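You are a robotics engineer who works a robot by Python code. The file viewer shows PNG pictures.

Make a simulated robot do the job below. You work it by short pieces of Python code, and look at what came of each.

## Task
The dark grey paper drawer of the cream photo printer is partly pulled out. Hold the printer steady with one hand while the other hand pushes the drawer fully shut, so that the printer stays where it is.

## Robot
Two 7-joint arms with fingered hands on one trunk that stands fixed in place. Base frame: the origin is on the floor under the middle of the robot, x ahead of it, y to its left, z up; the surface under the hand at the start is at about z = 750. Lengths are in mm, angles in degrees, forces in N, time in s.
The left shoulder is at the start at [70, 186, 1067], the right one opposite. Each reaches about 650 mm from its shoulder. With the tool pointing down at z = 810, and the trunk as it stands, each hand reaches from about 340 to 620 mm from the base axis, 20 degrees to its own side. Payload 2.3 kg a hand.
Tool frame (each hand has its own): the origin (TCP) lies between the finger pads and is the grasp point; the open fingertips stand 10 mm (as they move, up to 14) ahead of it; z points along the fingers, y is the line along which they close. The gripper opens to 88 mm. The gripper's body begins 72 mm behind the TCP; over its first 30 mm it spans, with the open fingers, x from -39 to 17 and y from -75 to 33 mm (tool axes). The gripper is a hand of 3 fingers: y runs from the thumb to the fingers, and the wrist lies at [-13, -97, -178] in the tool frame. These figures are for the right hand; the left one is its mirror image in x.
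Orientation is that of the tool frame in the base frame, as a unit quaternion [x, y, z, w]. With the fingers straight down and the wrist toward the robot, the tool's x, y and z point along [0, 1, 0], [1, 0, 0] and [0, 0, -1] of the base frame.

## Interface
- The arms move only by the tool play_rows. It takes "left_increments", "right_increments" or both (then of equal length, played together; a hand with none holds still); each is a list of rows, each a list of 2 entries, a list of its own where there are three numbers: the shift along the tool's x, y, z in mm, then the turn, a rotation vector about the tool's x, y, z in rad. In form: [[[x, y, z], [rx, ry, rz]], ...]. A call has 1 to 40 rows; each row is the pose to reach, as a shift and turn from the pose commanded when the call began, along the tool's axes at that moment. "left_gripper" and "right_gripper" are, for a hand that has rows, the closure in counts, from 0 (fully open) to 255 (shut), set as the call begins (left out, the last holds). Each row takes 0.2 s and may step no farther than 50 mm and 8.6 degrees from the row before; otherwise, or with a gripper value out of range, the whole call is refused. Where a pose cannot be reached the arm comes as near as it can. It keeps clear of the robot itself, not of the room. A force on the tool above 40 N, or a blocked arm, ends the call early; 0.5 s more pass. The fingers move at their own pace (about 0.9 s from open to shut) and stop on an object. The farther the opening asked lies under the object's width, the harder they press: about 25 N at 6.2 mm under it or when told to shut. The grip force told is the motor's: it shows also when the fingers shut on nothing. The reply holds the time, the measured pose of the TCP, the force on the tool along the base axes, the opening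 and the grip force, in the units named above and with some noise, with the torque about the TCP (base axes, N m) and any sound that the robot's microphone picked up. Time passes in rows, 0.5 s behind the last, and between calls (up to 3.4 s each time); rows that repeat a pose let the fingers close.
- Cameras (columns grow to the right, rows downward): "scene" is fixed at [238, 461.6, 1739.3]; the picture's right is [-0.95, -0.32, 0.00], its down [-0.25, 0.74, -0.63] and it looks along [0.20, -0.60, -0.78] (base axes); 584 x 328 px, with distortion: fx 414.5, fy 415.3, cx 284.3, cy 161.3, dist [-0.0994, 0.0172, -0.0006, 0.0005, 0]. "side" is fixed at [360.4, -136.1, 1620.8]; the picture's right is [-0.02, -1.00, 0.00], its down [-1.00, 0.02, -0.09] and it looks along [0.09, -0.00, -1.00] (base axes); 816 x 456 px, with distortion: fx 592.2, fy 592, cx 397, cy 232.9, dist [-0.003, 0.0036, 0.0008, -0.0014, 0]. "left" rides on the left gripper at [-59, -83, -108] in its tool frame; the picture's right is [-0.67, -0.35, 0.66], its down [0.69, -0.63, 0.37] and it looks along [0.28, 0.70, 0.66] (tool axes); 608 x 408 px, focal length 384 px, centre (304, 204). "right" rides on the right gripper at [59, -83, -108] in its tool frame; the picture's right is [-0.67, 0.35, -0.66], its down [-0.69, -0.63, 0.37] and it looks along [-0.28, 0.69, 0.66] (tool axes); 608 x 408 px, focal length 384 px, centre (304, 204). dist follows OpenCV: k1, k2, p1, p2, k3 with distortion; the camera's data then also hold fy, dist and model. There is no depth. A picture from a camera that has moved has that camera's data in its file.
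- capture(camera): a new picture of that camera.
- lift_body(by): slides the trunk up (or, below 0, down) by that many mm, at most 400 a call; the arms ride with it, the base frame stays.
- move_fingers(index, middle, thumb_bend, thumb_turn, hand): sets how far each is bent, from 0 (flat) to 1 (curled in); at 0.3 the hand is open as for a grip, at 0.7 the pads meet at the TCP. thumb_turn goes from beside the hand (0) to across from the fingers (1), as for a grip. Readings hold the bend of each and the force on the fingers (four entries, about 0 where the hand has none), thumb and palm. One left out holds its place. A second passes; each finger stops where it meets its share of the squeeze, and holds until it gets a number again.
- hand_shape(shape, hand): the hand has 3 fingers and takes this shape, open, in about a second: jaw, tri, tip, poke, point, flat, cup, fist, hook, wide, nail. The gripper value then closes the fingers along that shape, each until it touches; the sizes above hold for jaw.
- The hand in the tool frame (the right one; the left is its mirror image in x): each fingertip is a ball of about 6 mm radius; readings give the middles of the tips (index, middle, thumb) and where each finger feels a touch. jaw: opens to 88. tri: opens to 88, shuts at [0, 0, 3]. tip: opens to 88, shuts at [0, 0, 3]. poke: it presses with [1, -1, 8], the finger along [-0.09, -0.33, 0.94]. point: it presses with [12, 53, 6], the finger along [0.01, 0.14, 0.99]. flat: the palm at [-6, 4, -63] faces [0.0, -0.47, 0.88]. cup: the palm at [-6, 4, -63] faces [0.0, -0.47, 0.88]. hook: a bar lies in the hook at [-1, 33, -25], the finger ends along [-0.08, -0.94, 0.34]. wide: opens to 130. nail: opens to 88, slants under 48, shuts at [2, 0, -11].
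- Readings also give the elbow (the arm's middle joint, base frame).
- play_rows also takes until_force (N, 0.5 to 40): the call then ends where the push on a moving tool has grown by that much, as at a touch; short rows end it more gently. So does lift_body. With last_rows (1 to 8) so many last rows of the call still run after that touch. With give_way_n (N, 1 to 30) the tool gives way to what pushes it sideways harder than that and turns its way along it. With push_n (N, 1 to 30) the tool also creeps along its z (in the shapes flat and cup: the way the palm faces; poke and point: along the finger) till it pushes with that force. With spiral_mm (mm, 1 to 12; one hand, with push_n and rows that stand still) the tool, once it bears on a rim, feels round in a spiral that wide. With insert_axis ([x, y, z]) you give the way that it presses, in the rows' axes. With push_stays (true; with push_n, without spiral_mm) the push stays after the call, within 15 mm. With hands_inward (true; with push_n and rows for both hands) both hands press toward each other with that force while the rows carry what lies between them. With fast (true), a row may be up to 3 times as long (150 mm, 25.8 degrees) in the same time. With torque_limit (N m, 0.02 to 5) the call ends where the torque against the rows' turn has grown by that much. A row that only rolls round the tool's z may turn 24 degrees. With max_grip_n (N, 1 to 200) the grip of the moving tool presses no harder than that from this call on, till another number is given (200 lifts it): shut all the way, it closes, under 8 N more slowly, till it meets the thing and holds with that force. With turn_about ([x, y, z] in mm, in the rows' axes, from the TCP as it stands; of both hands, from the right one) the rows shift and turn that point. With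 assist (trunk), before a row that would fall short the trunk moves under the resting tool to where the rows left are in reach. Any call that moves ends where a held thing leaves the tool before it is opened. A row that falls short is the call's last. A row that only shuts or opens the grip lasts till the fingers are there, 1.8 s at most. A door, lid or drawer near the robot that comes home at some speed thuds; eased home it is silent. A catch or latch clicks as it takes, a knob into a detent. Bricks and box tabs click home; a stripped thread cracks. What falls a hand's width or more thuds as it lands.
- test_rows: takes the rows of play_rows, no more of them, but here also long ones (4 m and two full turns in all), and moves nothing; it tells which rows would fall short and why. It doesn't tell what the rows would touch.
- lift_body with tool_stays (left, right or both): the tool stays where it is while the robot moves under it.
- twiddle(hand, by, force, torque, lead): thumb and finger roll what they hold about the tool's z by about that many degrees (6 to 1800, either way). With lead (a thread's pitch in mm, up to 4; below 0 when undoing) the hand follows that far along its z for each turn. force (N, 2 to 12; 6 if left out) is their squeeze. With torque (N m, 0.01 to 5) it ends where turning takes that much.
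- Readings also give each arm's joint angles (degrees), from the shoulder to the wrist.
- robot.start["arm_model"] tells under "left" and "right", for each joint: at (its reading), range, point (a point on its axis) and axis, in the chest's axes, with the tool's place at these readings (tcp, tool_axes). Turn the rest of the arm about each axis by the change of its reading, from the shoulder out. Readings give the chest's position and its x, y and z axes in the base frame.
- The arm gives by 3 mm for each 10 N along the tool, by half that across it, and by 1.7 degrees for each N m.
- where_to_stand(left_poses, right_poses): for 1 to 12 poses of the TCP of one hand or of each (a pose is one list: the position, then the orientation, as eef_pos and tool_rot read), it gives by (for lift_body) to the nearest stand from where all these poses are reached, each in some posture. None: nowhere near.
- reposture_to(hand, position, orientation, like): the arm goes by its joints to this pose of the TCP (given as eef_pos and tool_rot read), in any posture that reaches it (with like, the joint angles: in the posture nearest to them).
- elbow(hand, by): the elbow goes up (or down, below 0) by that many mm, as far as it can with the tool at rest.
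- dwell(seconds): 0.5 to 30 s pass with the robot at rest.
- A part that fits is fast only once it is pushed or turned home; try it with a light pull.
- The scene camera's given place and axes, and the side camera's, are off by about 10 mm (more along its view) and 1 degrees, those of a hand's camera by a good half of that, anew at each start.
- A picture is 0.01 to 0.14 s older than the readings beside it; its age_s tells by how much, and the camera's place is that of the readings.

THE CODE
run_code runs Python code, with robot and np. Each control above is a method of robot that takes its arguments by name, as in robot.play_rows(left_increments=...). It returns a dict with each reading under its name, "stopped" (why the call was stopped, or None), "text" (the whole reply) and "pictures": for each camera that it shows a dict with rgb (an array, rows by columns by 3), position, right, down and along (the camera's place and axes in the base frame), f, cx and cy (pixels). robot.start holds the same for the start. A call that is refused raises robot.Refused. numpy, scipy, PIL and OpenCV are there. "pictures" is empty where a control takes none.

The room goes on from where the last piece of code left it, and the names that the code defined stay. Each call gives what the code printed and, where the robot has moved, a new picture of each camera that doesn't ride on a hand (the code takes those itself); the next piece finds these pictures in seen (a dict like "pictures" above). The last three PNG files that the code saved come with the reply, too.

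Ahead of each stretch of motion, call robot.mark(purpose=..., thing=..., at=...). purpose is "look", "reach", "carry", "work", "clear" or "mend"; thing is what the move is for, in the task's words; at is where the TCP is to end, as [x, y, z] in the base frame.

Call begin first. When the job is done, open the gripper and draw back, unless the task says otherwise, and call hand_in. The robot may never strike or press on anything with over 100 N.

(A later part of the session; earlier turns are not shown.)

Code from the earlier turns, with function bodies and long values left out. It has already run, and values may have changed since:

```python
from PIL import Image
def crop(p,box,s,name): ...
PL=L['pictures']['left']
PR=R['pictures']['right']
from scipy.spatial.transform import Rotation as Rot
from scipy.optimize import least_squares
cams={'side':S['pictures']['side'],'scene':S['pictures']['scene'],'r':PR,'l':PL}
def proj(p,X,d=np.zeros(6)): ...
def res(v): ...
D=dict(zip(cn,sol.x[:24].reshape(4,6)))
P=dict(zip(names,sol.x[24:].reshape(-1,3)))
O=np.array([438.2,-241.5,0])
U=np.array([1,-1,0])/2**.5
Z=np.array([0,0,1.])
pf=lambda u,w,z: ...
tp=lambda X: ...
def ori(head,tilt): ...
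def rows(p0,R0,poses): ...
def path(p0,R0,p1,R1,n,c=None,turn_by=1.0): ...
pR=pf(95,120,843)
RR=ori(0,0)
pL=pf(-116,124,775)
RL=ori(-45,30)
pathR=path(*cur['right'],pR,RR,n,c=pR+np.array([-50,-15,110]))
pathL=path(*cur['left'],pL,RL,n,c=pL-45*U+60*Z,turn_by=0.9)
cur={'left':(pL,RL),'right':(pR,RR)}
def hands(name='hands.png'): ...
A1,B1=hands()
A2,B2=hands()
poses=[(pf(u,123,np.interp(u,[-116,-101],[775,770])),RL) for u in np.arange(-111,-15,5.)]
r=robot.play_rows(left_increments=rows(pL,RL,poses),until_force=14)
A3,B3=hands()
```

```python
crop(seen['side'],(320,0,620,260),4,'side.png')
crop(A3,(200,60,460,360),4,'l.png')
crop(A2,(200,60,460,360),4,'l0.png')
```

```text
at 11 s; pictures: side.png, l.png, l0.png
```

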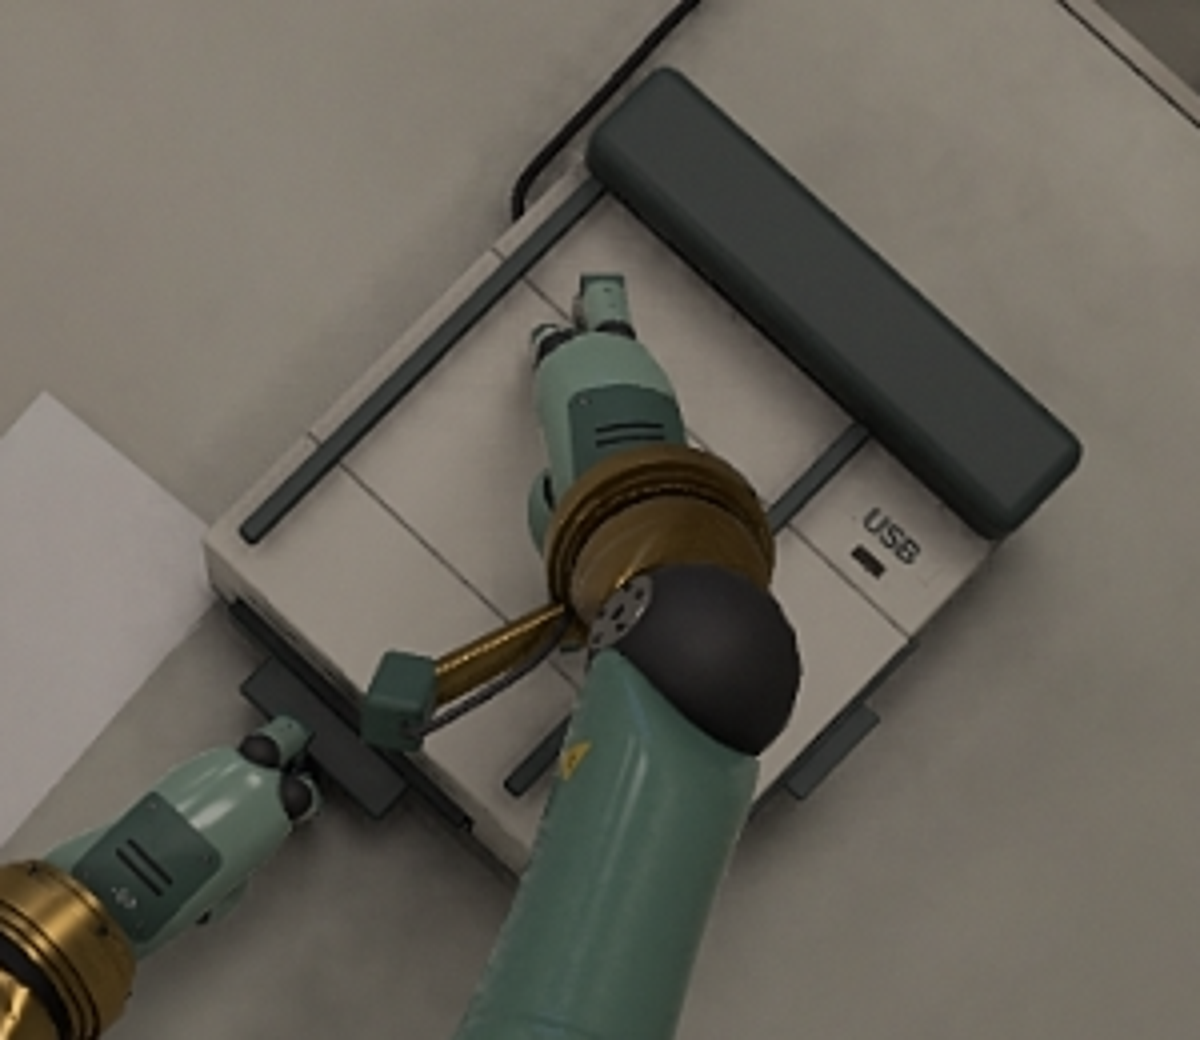

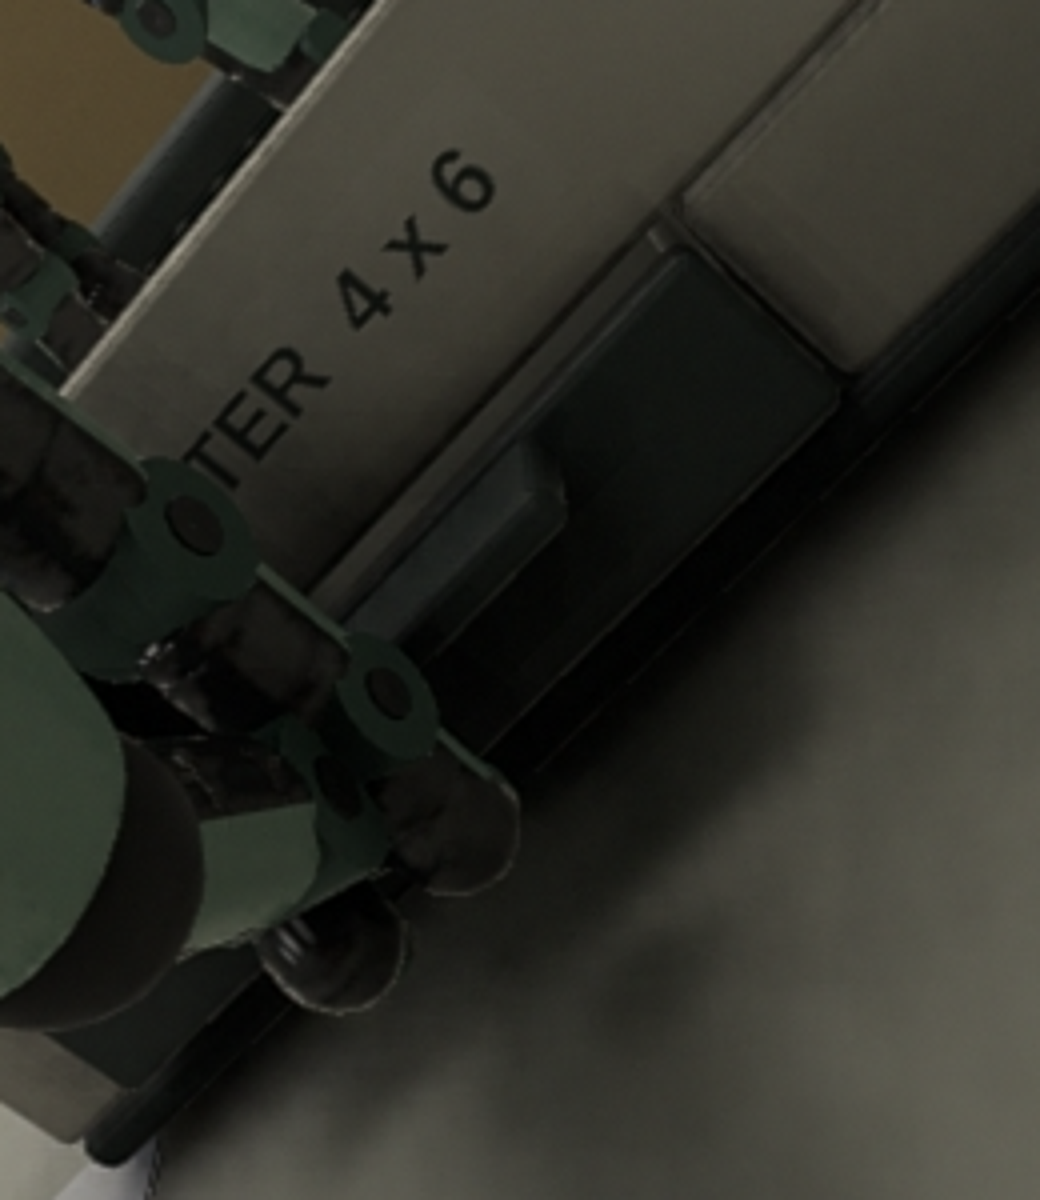

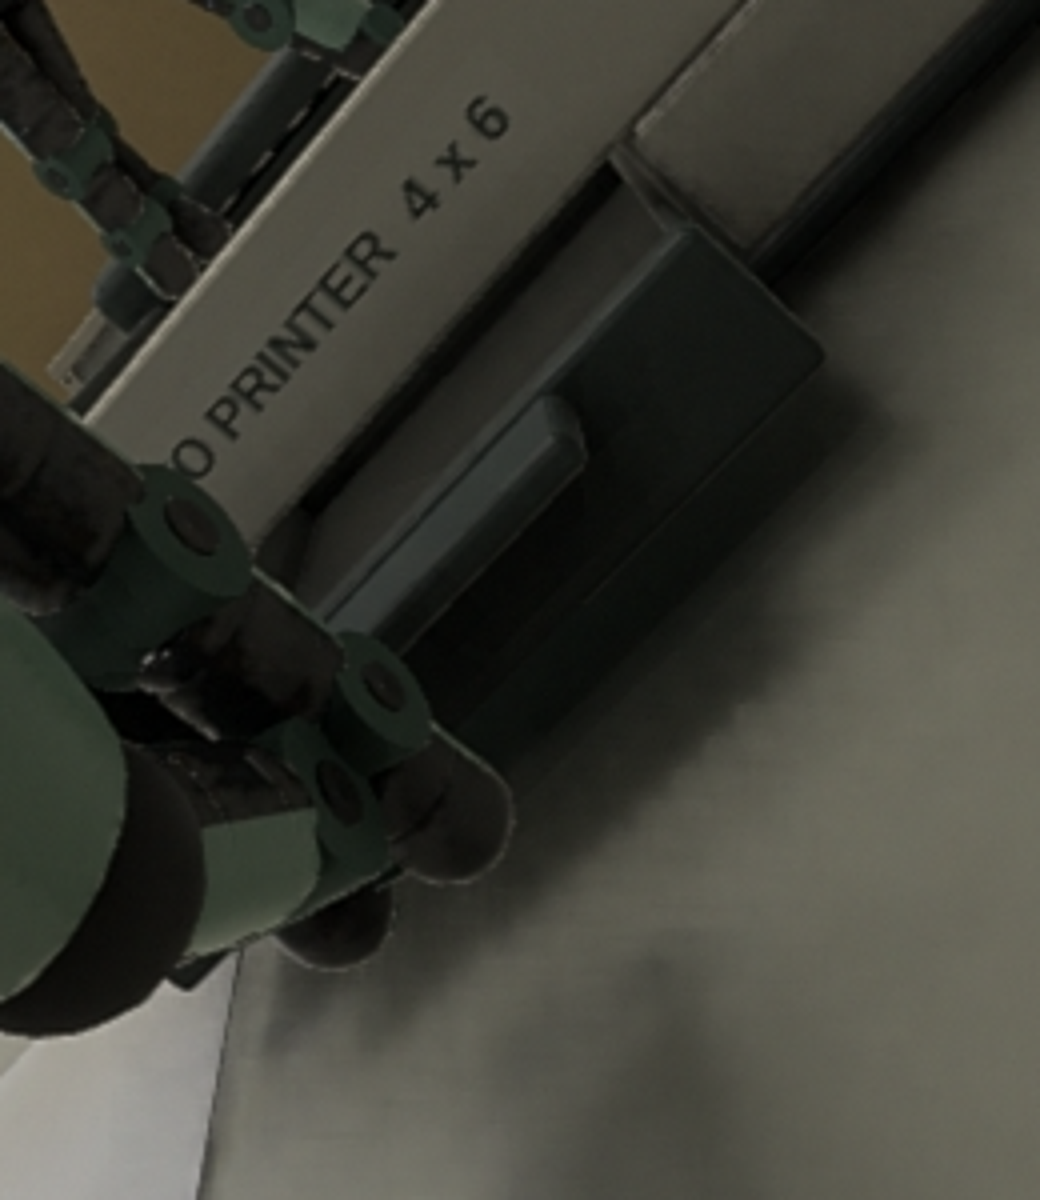

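```python
def hit(p,uv,n,c,d=np.zeros(6)):
    f=lambda X:np.r_[proj(p,X,d)-uv,(X@n-c)]
    return least_squares(f,pf(0,120,785)).x
sd=cams['side']
for nm,(a,b) in dict(tabL0=(123,805),tabL=(241,688),tabR0=(260,938),tabR=(378,820),plateL=(232,607),plateR=(466,828),openL0=(238,600),openR0=(470,822),pl0back=(135,716),pl0front=(111,727),pr0back=(355,933),pr0front=(343,948)).items():
    print(nm,tp(hit(sd,np.array([320+a/4,b/4]),Z,784.5,D['side'])))
for nm,(a,b,u) in dict(cheek_top=(683,205,0),cheek_bot=(848,372,0),plate_tf=(685,250,-8),plate_bf=(838,395,-8),plate_tb=(655,228,0),open_top=(660,205,0),tab=(560,495,-25)).items():
    print(nm,tp(hit(A3,np.array([200+a/4,60+b/4]),U,O@U+u)))
def boost(p,box,s,name,g=0.55):
    a=(np.asarray(p['rgb'])/255.)**g*255
    crop({'rgb':a},box,s,name)
boost(A3,(330,80,440,190),9,'l.png')
boost(seen['side'],(360,130,460,230),10,'side.png')
boost(seen['scene'],(225,155,305,215),12,'scene.png')
```

```text
tabL0 [-84.  158.2 784.5]
tabL [-24.2 158.  784.5]
tabR0 [-83.8  89.7 784.5]
tabR [-24.   89.4 784.5]
plateL [ -5.3 181.2 784.5]
plateR [ -4.   64.9 784.5]
openL0 [ -1.9 181.4 784.5]
openR0 [ -1.4  65.4 784.5]
pl0back [-58.1 178.  784.5]
pl0front [-67.  181.3 784.5]
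pr0back [-58.8  66.8 784.5]
pr0front [-65.7  66.1 784.5]
cheek_top [  0.   61.7 792.6]
cheek_bot [  0.   62.2 766.6]
plate_tf [ -8.   64.7 790.8]
plate_bf [ -8.   64.5 768.3]
plate_tb [ -0.   65.4 793.1]
open_top [  0.   63.3 794.4]
tab [-25.   88.6 786.6]
at 11 s; pictures: l.png, side.png, scene.png
```

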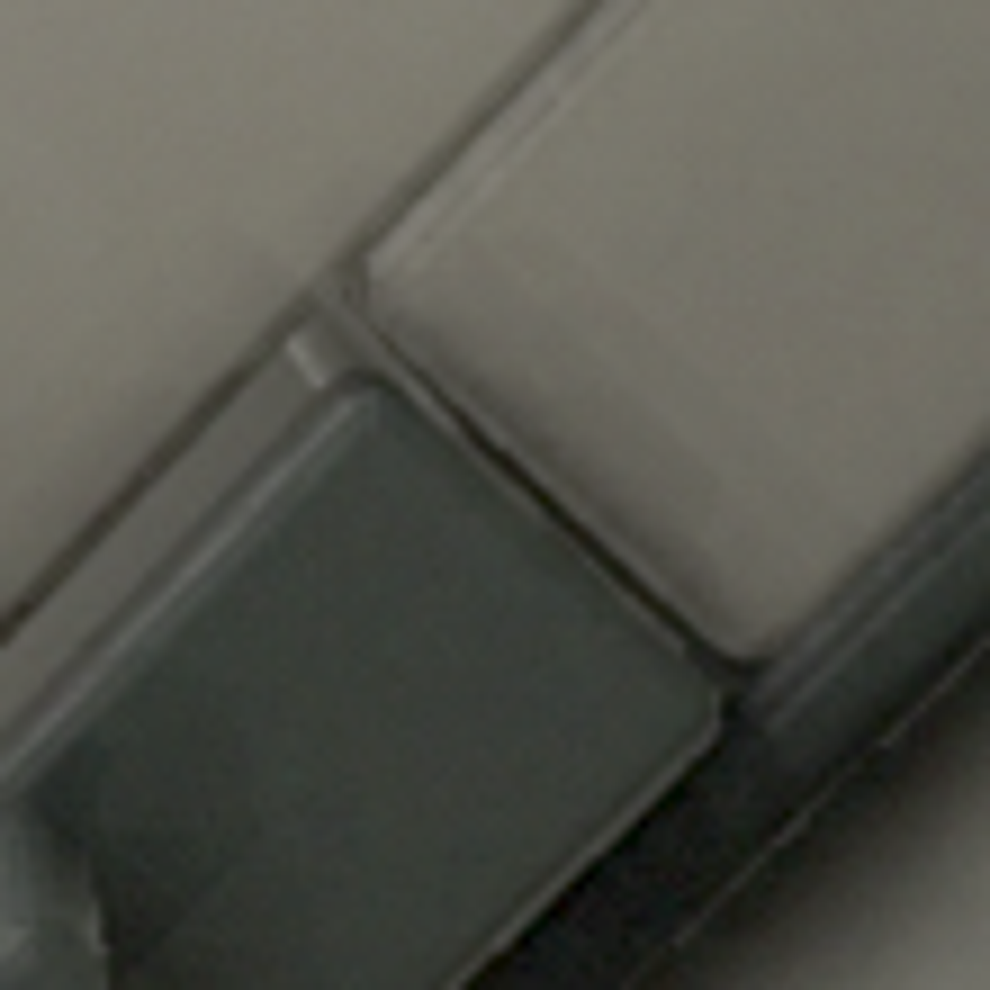

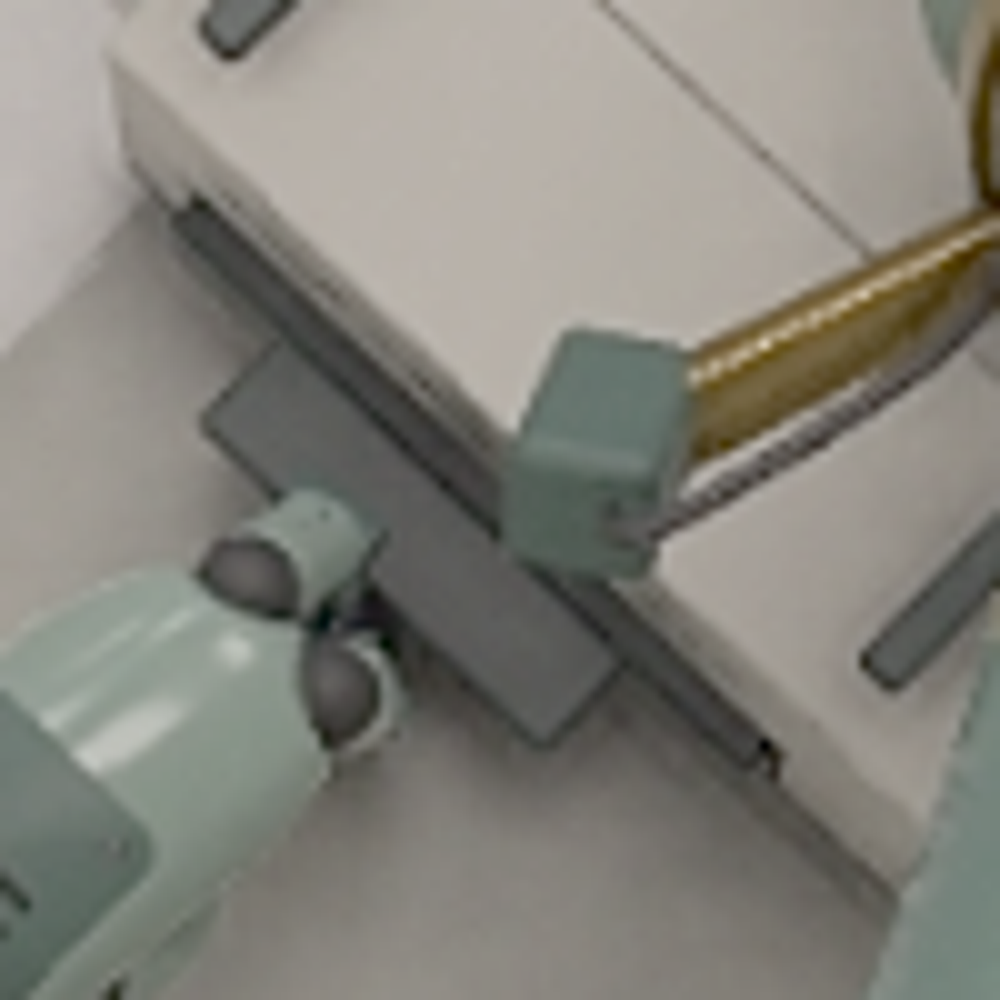

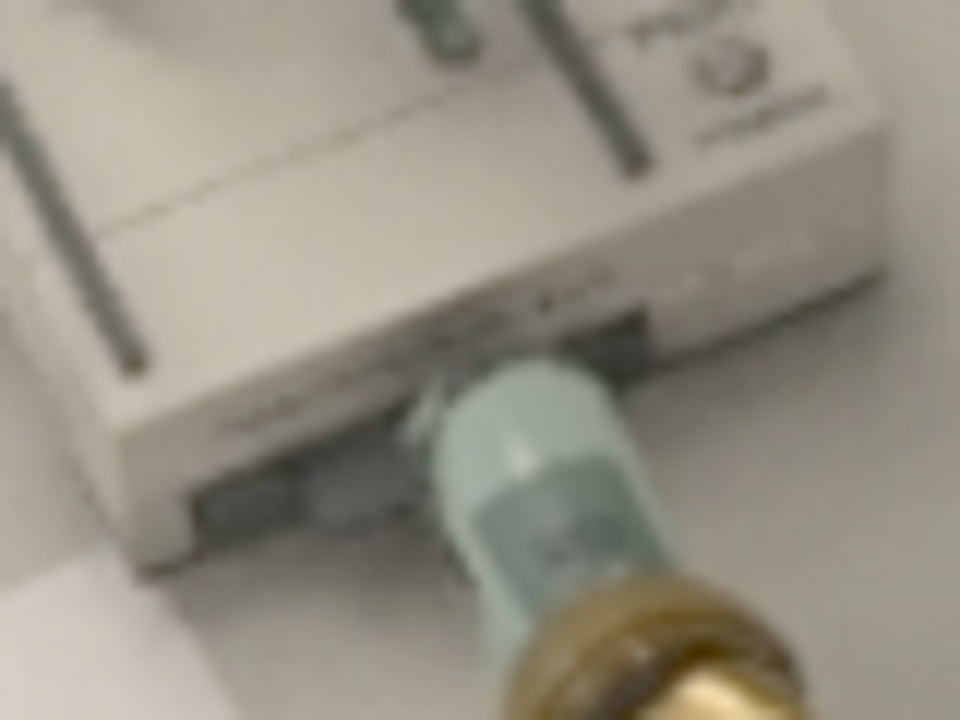

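```python
from scipy.ndimage import map_coordinates
def avg(cam,n=6):
    ps=[robot.capture(camera=cam)['pictures'][cam] for _ in range(n)]
    p=dict(ps[-1]);p['rgb']=np.mean([q['rgb'] for q in ps],0);return p
sN=avg('side');lN=avg('left')
def prof(p,d,w0,w1,z,us):
    g=np.asarray(p['rgb'],float).mean(2)
    out=[]
    for u in us:
        uv=np.array([proj(p,pf(u,w,z),d) for w in np.linspace(w0,w1,15)])-0.5
        out.append(map_coordinates(g,[uv[:,1],uv[:,0]],order=3).mean())
    return np.array(out)
us=np.arange(-30,10,1.)
a=prof(sd,D['side'],140,155,784.5,us-60);b=prof(sN,D['side'],140,155,784.5,us);c=prof(sd,D['side'],140,155,784.5,us)
a2=prof(sd,D['side'],70,85,784.5,us-60);b2=prof(sN,D['side'],70,85,784.5,us);c2=prof(sd,D['side'],70,85,784.5,us);e=prof(PR,D['r'],110,135,785,us-60)
for x in zip(us,a,b,c,a2,b2,c2,e): print(np.array(x))
boost(PR,(10,90,170,170),9,'r.png')
boost(lN,(200,250,330,370),8,'l2.png')
boost(PL,(420,0,540,120),8,'l0.png')
```

```text
[-30.   73.5  69.4  44.8  79.2  64.9  38.3  78.4]
[-29.   70.7  67.5  44.6  77.2  63.8  38.8  76.6]
[-28.   69.   64.4  44.8  75.2  62.5  38.4  73.9]
[-27.   71.2  67.1  44.8  74.3  61.6  38.2  73.2]
[-26.   56.6  55.2  45.   72.7  60.   38.3  76. ]
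[-25.   34.2  34.2  44.5  70.6  58.2  38.5  47.8]
[-24.   39.1  33.8  44.1  69.5  56.3  38.1  39.8]
[-23.   51.4  45.7  44.2  68.9  53.6  38.   53.4]
[-22.   51.6  48.3  44.1  67.5  51.3  37.2  56.3]
[-21.   50.8  44.7  43.4  65.6  49.8  37.1  56.3]
[-20.   51.1  43.   42.7  64.1  48.3  36.3  56.8]
[-19.   50.9  42.7  42.6  61.9  46.5  35.2  57. ]
[-18.   50.8  42.4  42.2  59.1  45.   34.8  56.8]
[-17.   51.   42.6  41.2  56.   43.5  34.3  56.7]
[-16.   51.3  43.   40.5  52.8  42.   33.4  57.1]
[-15.   51.4  42.5  39.5  49.5  38.6  31.8  57. ]
[-14.   51.1  41.5  37.3  45.2  33.6  30.   57. ]
[-13.   51.   40.6  35.3  39.3  31.9  29.1  57. ]
[-12.   50.9  39.5  33.7  35.8  32.7  27.6  57.2]
[-11.   50.6  38.5  32.2  35.3  32.9  26.8  57.1]
[-10.   51.1  38.3  30.1  33.4  29.4  25.9  56.8]
[-9.  51.9 37.9 28.  34.6 25.2 23.7 55.9]
[-8.  42.6 31.7 25.6 35.2 25.2 21.9 56.4]
[-7.  29.3 18.  23.1 26.6 20.2 20.2 41.4]
[-6.  37.3 15.4 20.9 32.2 13.3 18.3 34.6]
[-5.  50.9 23.5 17.8 49.3 17.7 16.2 50.9]
[-4.  51.7 23.  14.9 52.  22.8 13.9 56.6]
[-3.  50.7 20.5 13.7 50.6 21.2 13.  56.7]
[-2.  51.5 16.2 10.2 52.  16.8  9.4 56.8]
[-1.  45.9 24.  23.9 51.4 19.1 14.3 58.1]
[ 0.  32.8 51.9 58.2 39.2 43.3 45.2 50.6]
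[ 1.  28.3 57.4 62.5 31.2 60.2 64.1 44.7]
[ 2.  32.2 50.5 53.7 33.6 57.1 58.9 41.5]
[ 3.  37.7 58.9 62.3 35.2 60.7 60.7 47.9]
[ 4.  44.8 64.5 67.7 41.6 65.1 61.8 48. ]
[ 5.  44.5 85.3 88.9 43.9 71.  72.7 48.2]
[  6.   43.8 116.2 118.   42.3  87.8 104.9  48.5]
[  7.   44.2 134.6 134.8  41.8 103.  126.8  48.8]
[  8.   44.8 135.9 136.2  42.  108.6 133.   48.7]
[  9.   44.8 133.4 133.4  41.3 106.4 131.1  48.5]
at 11 s; pictures: r.png, l2.png, l0.png
```

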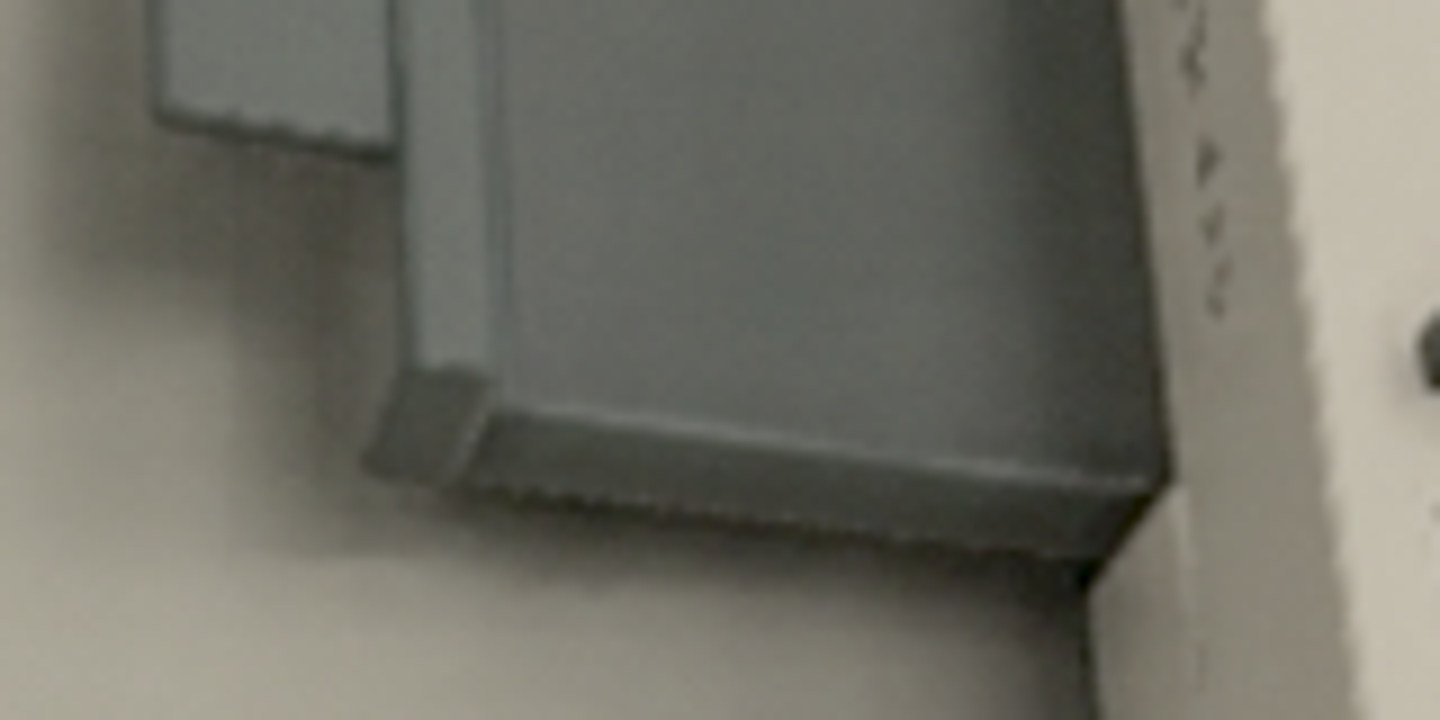

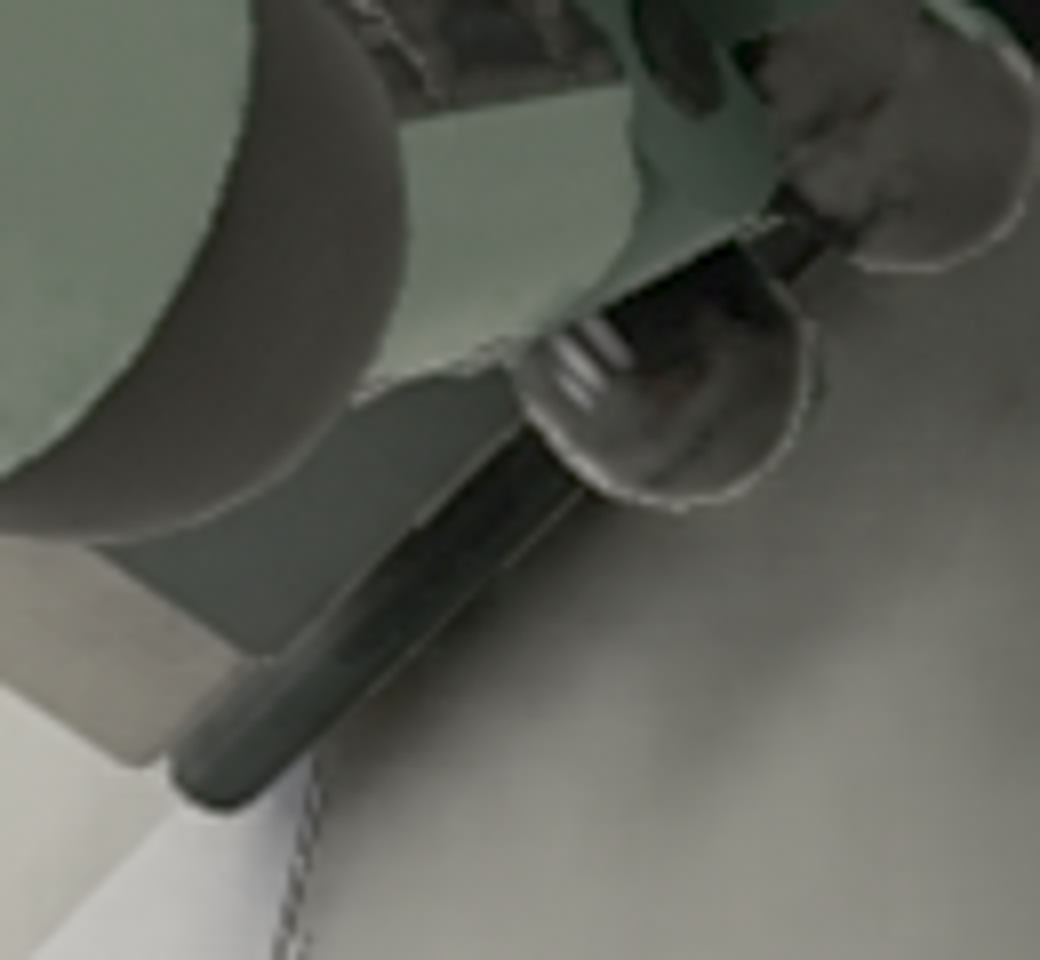

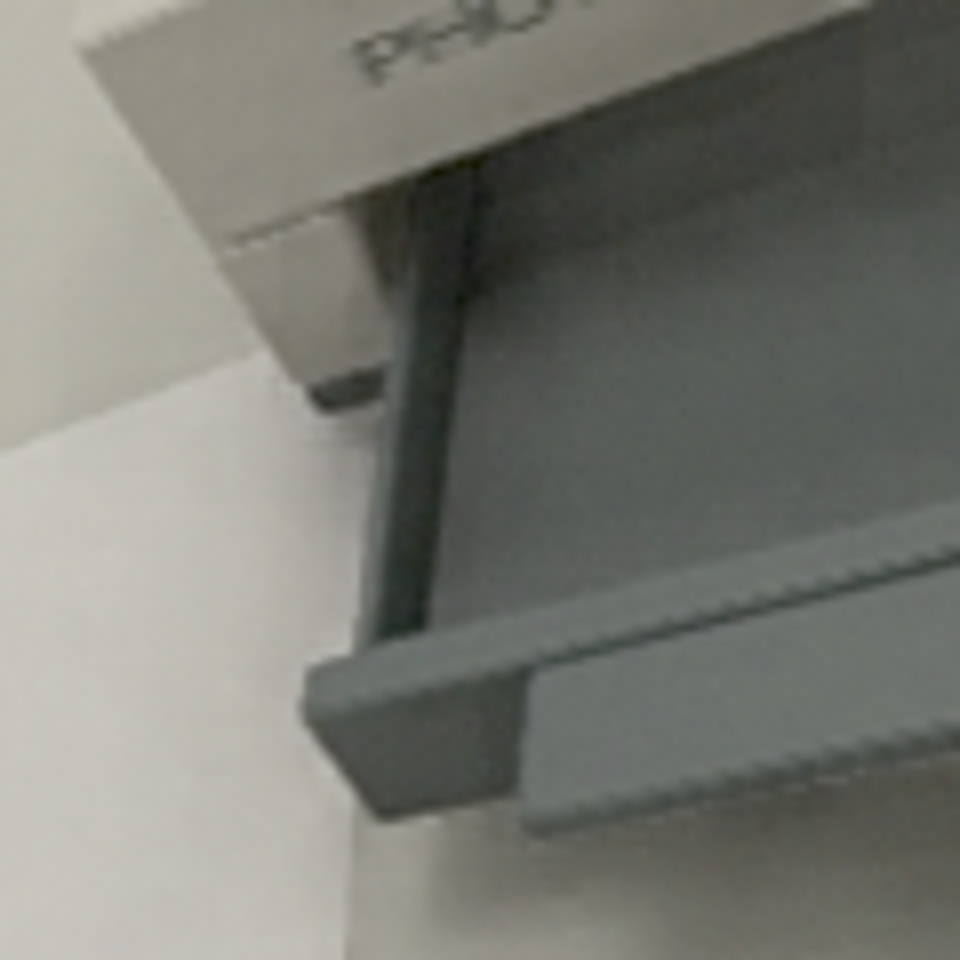

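```python
robot.mark(purpose="work",thing="paper drawer: press it fully home",at=pf(-32,122,772).tolist())
dU=RL.inv().apply(U)
r=robot.play_rows(left_increments=[[(dU*s).tolist(),[0,0,0]] for s in np.arange(2.5,20.1,2.5)],until_force=14)
print(r['text']);print(tp(np.array(r['left_eef_pos'])))
sM=avg('side')
b3=prof(sM,D['side'],140,155,784.5,us)
for x in zip(us,b,b3): print(np.array(x))
A4,B4=hands()
```

```text
time: 12.8
left_eef_pos: [500.3, -128.2, 772.4]
left_tool_rot: [0.891, 0.371, 0.102, 0.24]
left_force: [-8.3, 9.3, 1.2]
left_moment: [-0.04, -0.08, 0.1]
left_grip_width: 0.0
left_grasp_force: 18.5
left_shape: jaw
left_bend: [0.74, 0.76, 0.71, 1.0]
left_finger forces: [0.0, 11.1, 0.0, 0.0, 0.0, 0.0]
left_fingertips: [[-4.5, -6.2, -0.5], [7.3, -8.8, -1.8], [2.5, 4.0, -0.4]]
left_touch: [-, [8.4, 8.8, -5.4], -]
left_joint angles: [81.6, -13.8, 35.1, 51.5, -31.4, 23.7, -20.0]
left_elbow: [284.7, 119.9, 1017.4]
right_eef_pos: [589.0, -221.9, 827.0]
right_tool_rot: [0.708, 0.706, 0.005, 0.012]
right_force: [-1.3, -3.6, 23.0]
right_still pressing with: 20
right_moment: [-0.11, -0.36, -0.03]
right_grip_width: 79.9
right_grasp_force: 0.1
right_shape: jaw
right_bend: [0.3, 0.29, 0.38, 0.99]
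right_finger forces: [0.1, 14.3, 0.0, 0.1, 7.8, 0.0]
right_fingertips: [[5.1, 48.2, 1.7], [-8.4, 52.8, 2.5], [0.8, -49.1, -0.1]]
right_touch: [-, [-6.5, 53.9, 9.5], [1.2, -53.0, 6.1]]
right_joint angles: [94.1, -6.2, -44.4, 38.5, -105.9, 33.8, 141.5]
right_elbow: [300.9, -175.2, 1066.8]
left joints allow a turn about the tool's z of: [0.0, -60.0]
trunk travel left (down, up): [-625.0, 215.0]
chest position: [-2.8, 3.7, 1067.4]
chest axes: [[1.0, 0.0, 0.0037], [0.0, 1.0, -0.0043], [-0.0037, 0.0043, 1.0]]
stopped in row 5 (left hand): the force on the tool changed by as much as was asked; the commanded pose now lies on the row's line, as far along as the tool got
[-36.2 124.  772.4]
[-30.   69.4  57.3]
[-29.   67.5  59.5]
[-28.   64.4  63.2]
[-27.   67.1  68.7]
[-26.   55.2  59.6]
[-25.   34.2  38. ]
[-24.   33.8  34.1]
[-23.   45.7  44.7]
[-22.   48.3  47.5]
[-21.   44.7  44.8]
[-20.   43.   43.2]
[-19.   42.7  42.4]
[-18.   42.4  42.4]
[-17.   42.6  42.4]
[-16.   43.   42.4]
[-15.   42.5  42. ]
[-14.   41.5  41.4]
[-13.   40.6  40.4]
[-12.   39.5  39.3]
[-11.   38.5  38.4]
[-10.   38.3  38.2]
[-9.  37.9 37.8]
[-8.  31.7 31.8]
[-7.  18.  17.8]
[-6.  15.4 14.8]
[-5.  23.5 22.8]
[-4.  23.  22.6]
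[-3.  20.5 20.1]
[-2.  16.2 16. ]
[-1.  24.  23.8]
[ 0.  51.9 51. ]
[ 1.  57.4 57.4]
[ 2.  50.5 50.9]
[ 3.  58.9 58.8]
[ 4.  64.5 64.1]
[ 5.  85.3 84.8]
[  6.  116.2 115.9]
[  7.  134.6 134.1]
[  8.  135.9 135.6]
[  9.  133.4 133.3]
at 15 s; pictures: scene, side, hands.png
```

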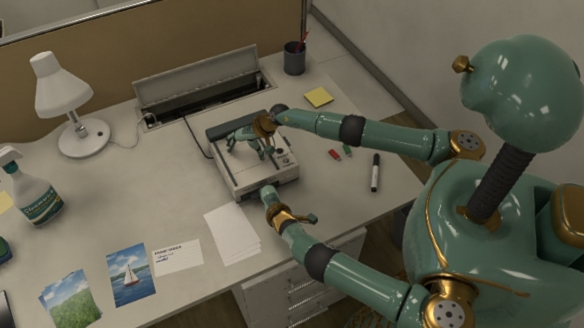

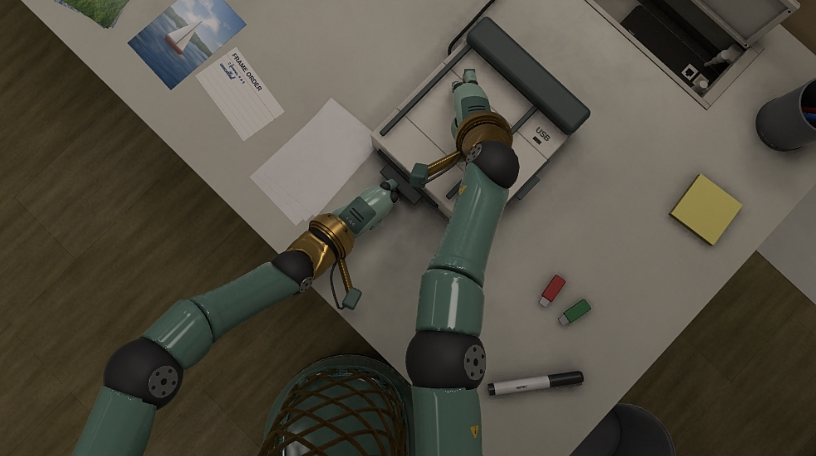

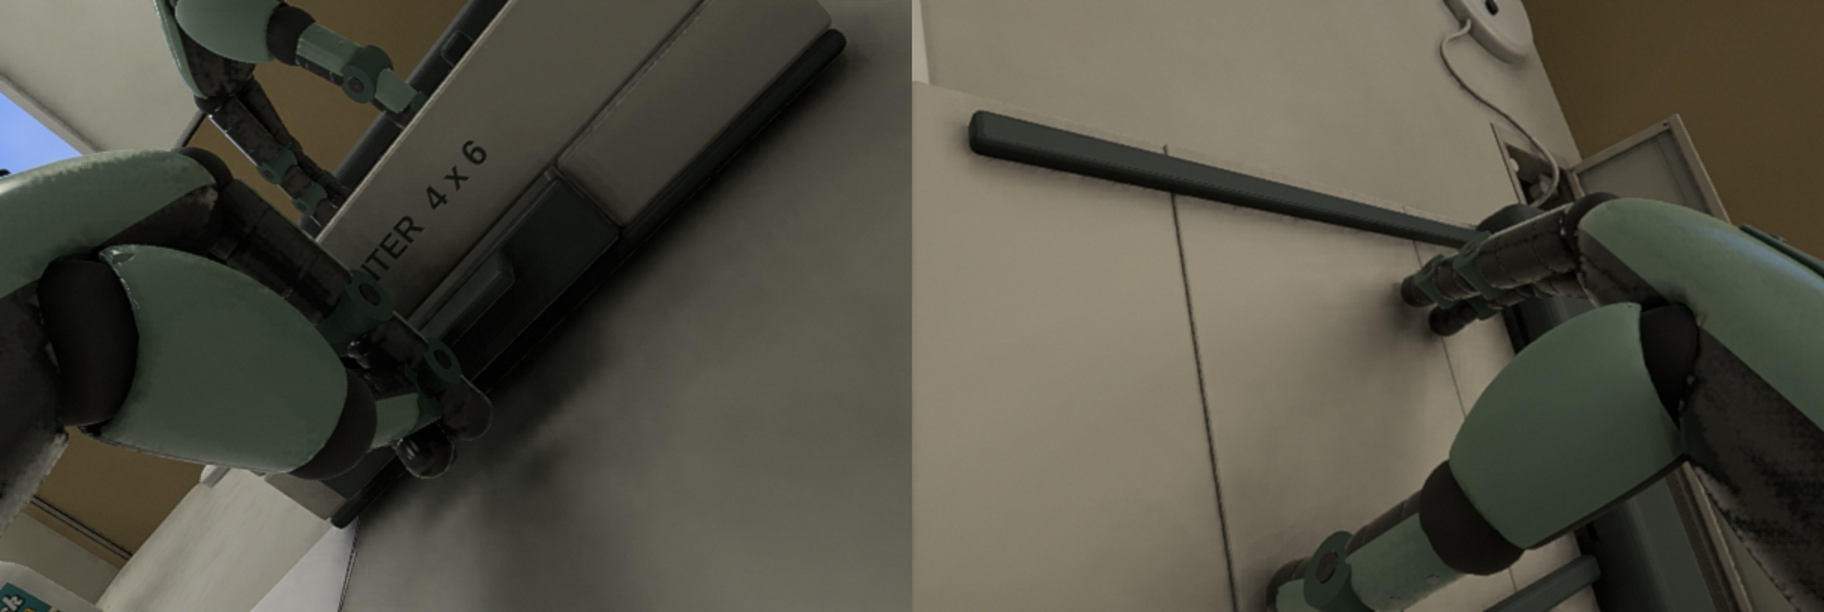

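```python
p0=np.array(r['left_eef_pos']);q0=np.array(r['right_eef_pos']);Rq=Rot.from_quat(r['right_tool_rot'])
p1=p0-60*U+45*Z
robot.mark(purpose="clear",thing="paper drawer",at=p1.tolist())
r1=robot.play_rows(left_increments=rows(p0,RL,path(p0,RL,p1,RL,5,c=p0-40*U)))
print(r1['stopped'],r1['left_eef_pos'],r1['left_force'],r1['right_force'])
if r1['stopped'] is None:
    p2=p1-55*U+75*Z;q1=q0+np.array([-110,-55,125])
    robot.mark(purpose="clear",thing="photo printer",at=q1.tolist())
    r2=robot.play_rows(left_increments=rows(p1,RL,path(p1,RL,p2,RL,9)),right_increments=rows(q0,Rq,path(q0,Rq,q1,Rq,9,c=q0+85*Z)),left_gripper=0)
    print(r2['text'])
sE=avg('side')
b4=prof(sE,D['side'],140,155,784.5,us)
print(np.c_[us,b3,b4].T)
crop(sE,(320,0,620,260),4,'side.png')
A5,B5=hands()
```

```text
None [461.1, -89.7, 814.8] [-0.3, 0.1, 0.7] [-1.8, 0.3, 21.9]
time: 20.4
left_eef_pos: [421.2, -50.1, 889.5]
left_tool_rot: [0.892, 0.37, 0.101, 0.238]
left_force: [0.5, 0.0, 0.7]
left_moment: [-0.01, 0.01, 0.01]
left_grip_width: 82.6
left_grasp_force: 0.0
left_shape: jaw
left_bend: [0.31, 0.3, 0.33, 0.97]
left_finger forces: [0.1, 0.0, 0.0, 0.1, 0.0, 0.0]
left_fingertips: [[-4.9, 48.4, 3.3], [10.6, 50.4, 3.9], [0.6, -50.8, 1.4]]
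left_joint angles: [122.3, 5.3, 33.0, 118.3, -16.1, 46.4, -29.0]
left_elbow: [276.1, 196.5, 1174.1]
right_eef_pos: [481.4, -277.6, 943.7]
right_tool_rot: [0.707, 0.707, 0.0, -0.002]
right_force: [-1.8, 0.2, 0.2]
right_moment: [-0.01, 0.05, 0.03]
right_grip_width: 87.8
right_grasp_force: 0.0
right_shape: jaw
right_bend: [0.3, 0.3, 0.3, 0.97]
right_finger forces: [0.0, 0.0, 0.1, 0.1, 0.1, 0.1]
right_fingertips: [[5.1, 48.2, 1.7], [-9.1, 50.0, 3.7], [-0.2, -50.6, 0.8]]
right_joint angles: [136.0, -10.2, -38.8, 95.0, -97.6, 40.3, 102.8]
right_elbow: [241.5, -159.1, 1217.7]
left joints allow a turn about the tool's z of: [30.0, -310.0]
right joints allow a turn about the tool's z of: [10.0, -70.0]
trunk travel left (down, up): [-625.0, 215.0]
chest position: [6.0, -0.4, 1067.3]
chest axes: [[1.0, 0.0, -0.0052], [0.0, 1.0, 0.0008], [0.0052, -0.0008, 1.0]]
[[-30.  -29.  -28.  -27.  -26.  -25.  -24.  -23.  -22.  -21.  -20.  -19.
  -18.  -17.  -16.  -15.  -14.  -13.  -12.  -11.  -10.   -9.   -8.   -7.
   -6.   -5.   -4.   -3.   -2.   -1.    0.    1.    2.    3.    4.    5.
    6.    7.    8.    9. ]
 [ 57.3  59.5  63.2  68.7  59.6  38.   34.1  44.7  47.5  44.8  43.2  42.4
   42.4  42.4  42.4  42.   41.4  40.4  39.3  38.4  38.2  37.8  31.8  17.8
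   14.8  22.8  22.6  20.1  16.   23.8  51.   57.4  50.9  58.8  64.1  84.8
  115.9 134.1 135.6 133.3]
 [ 66.3  63.5  61.4  63.8  54.1  31.3  29.8  43.   46.3  44.6  44.3  44.2
   44.2  44.   44.1  43.8  42.6  41.7  40.7  39.8  39.4  38.8  33.1  18.7
   15.   23.4  22.7  20.1  16.2  23.4  51.6  58.8  52.3  61.1  66.3  84.
  114.7 133.8 135.1 132.4]]
at 20 s; pictures: scene, side, side.png, hands.png
```

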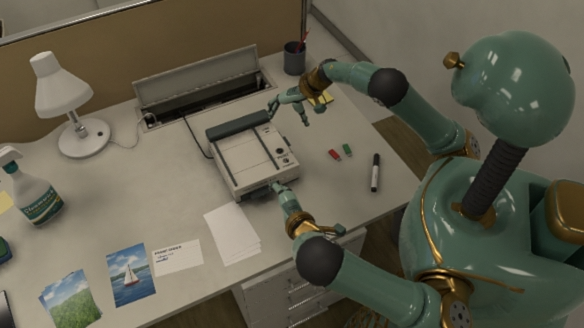

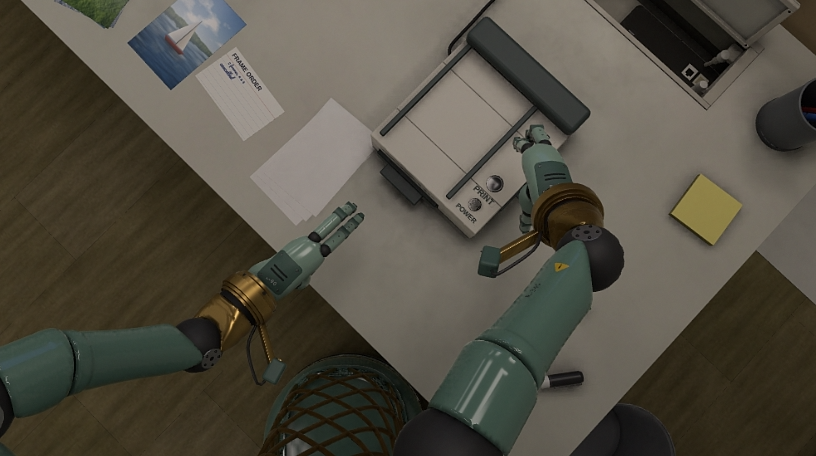

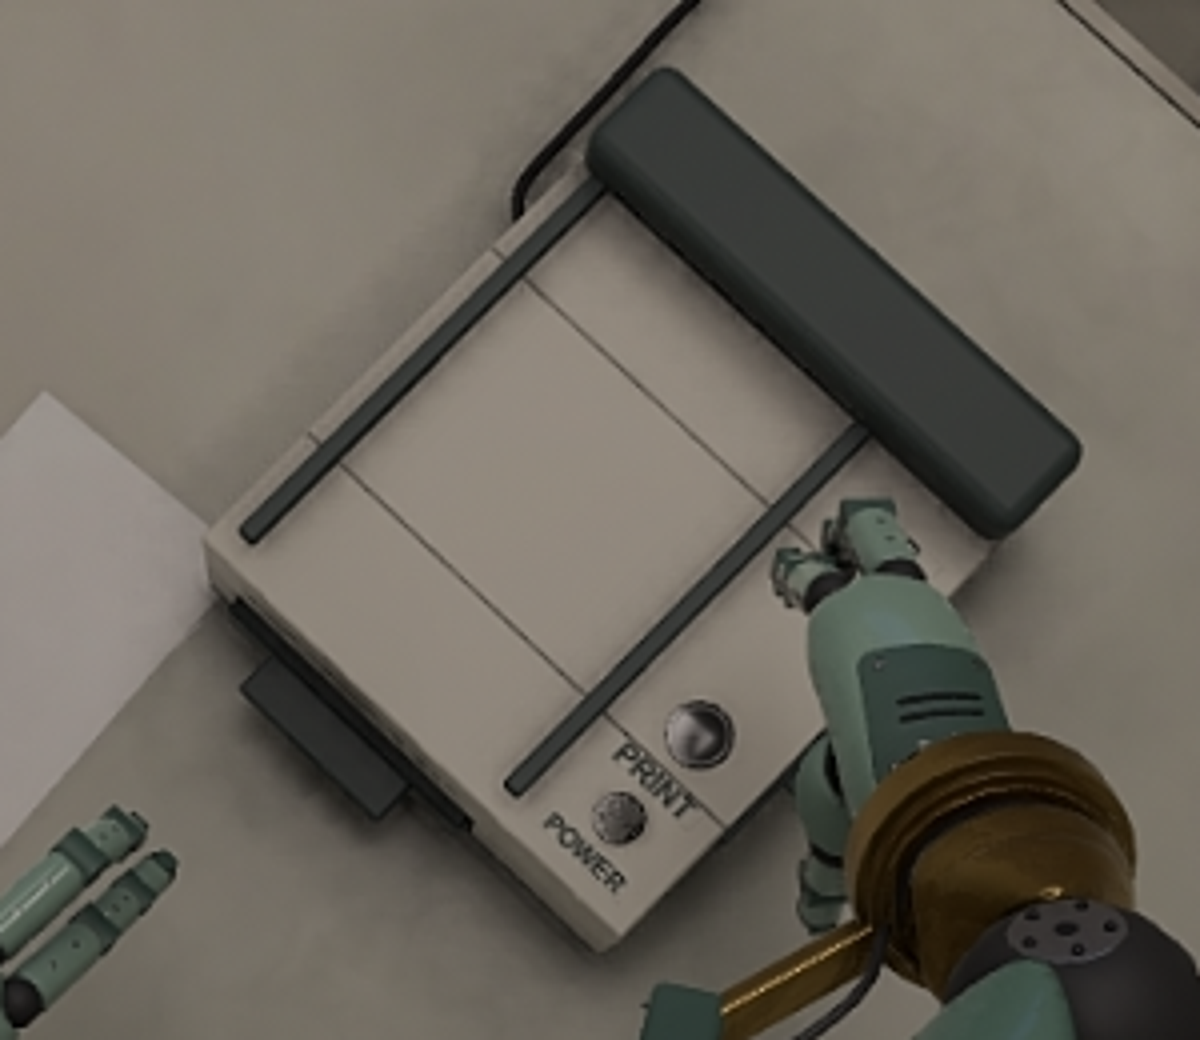

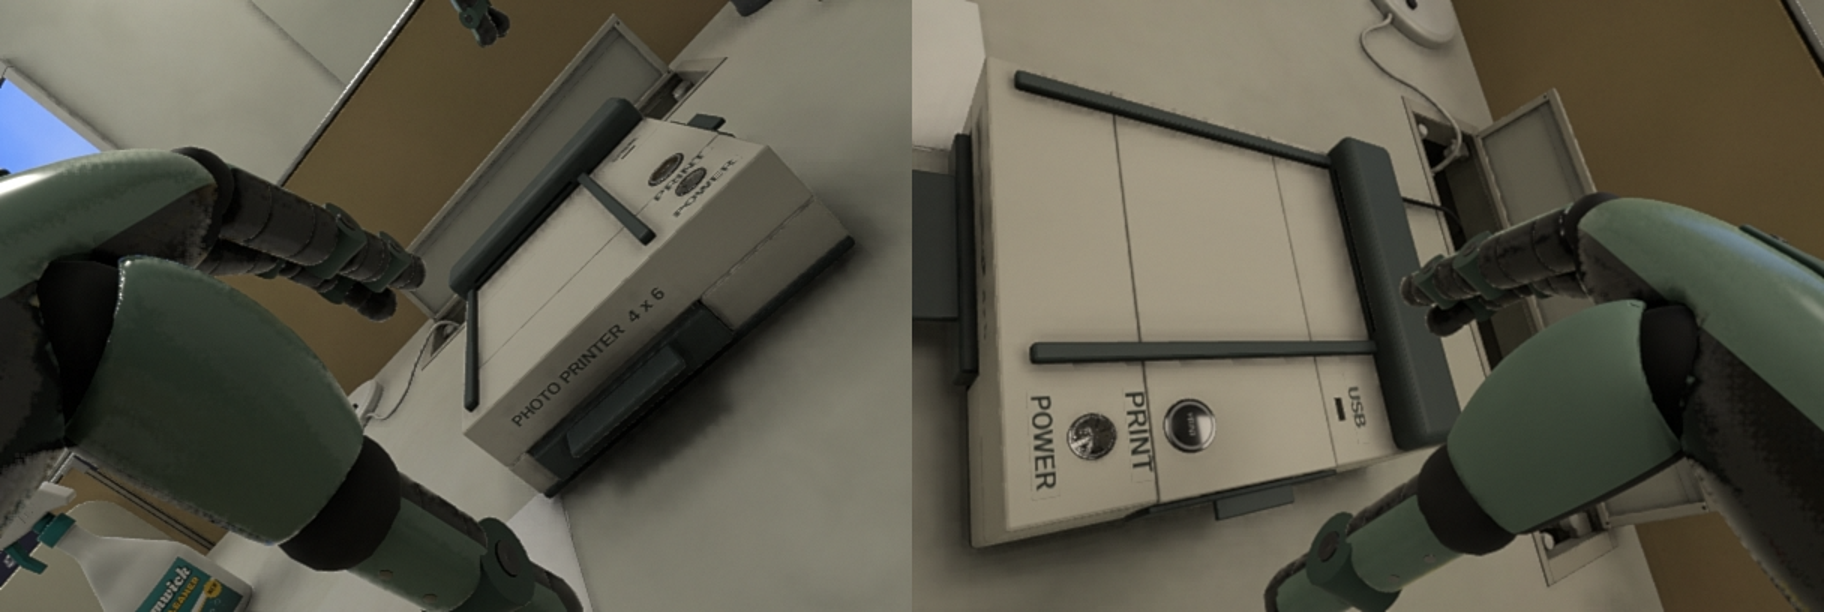

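Request:
hand_in()

```text
Handed in.
```

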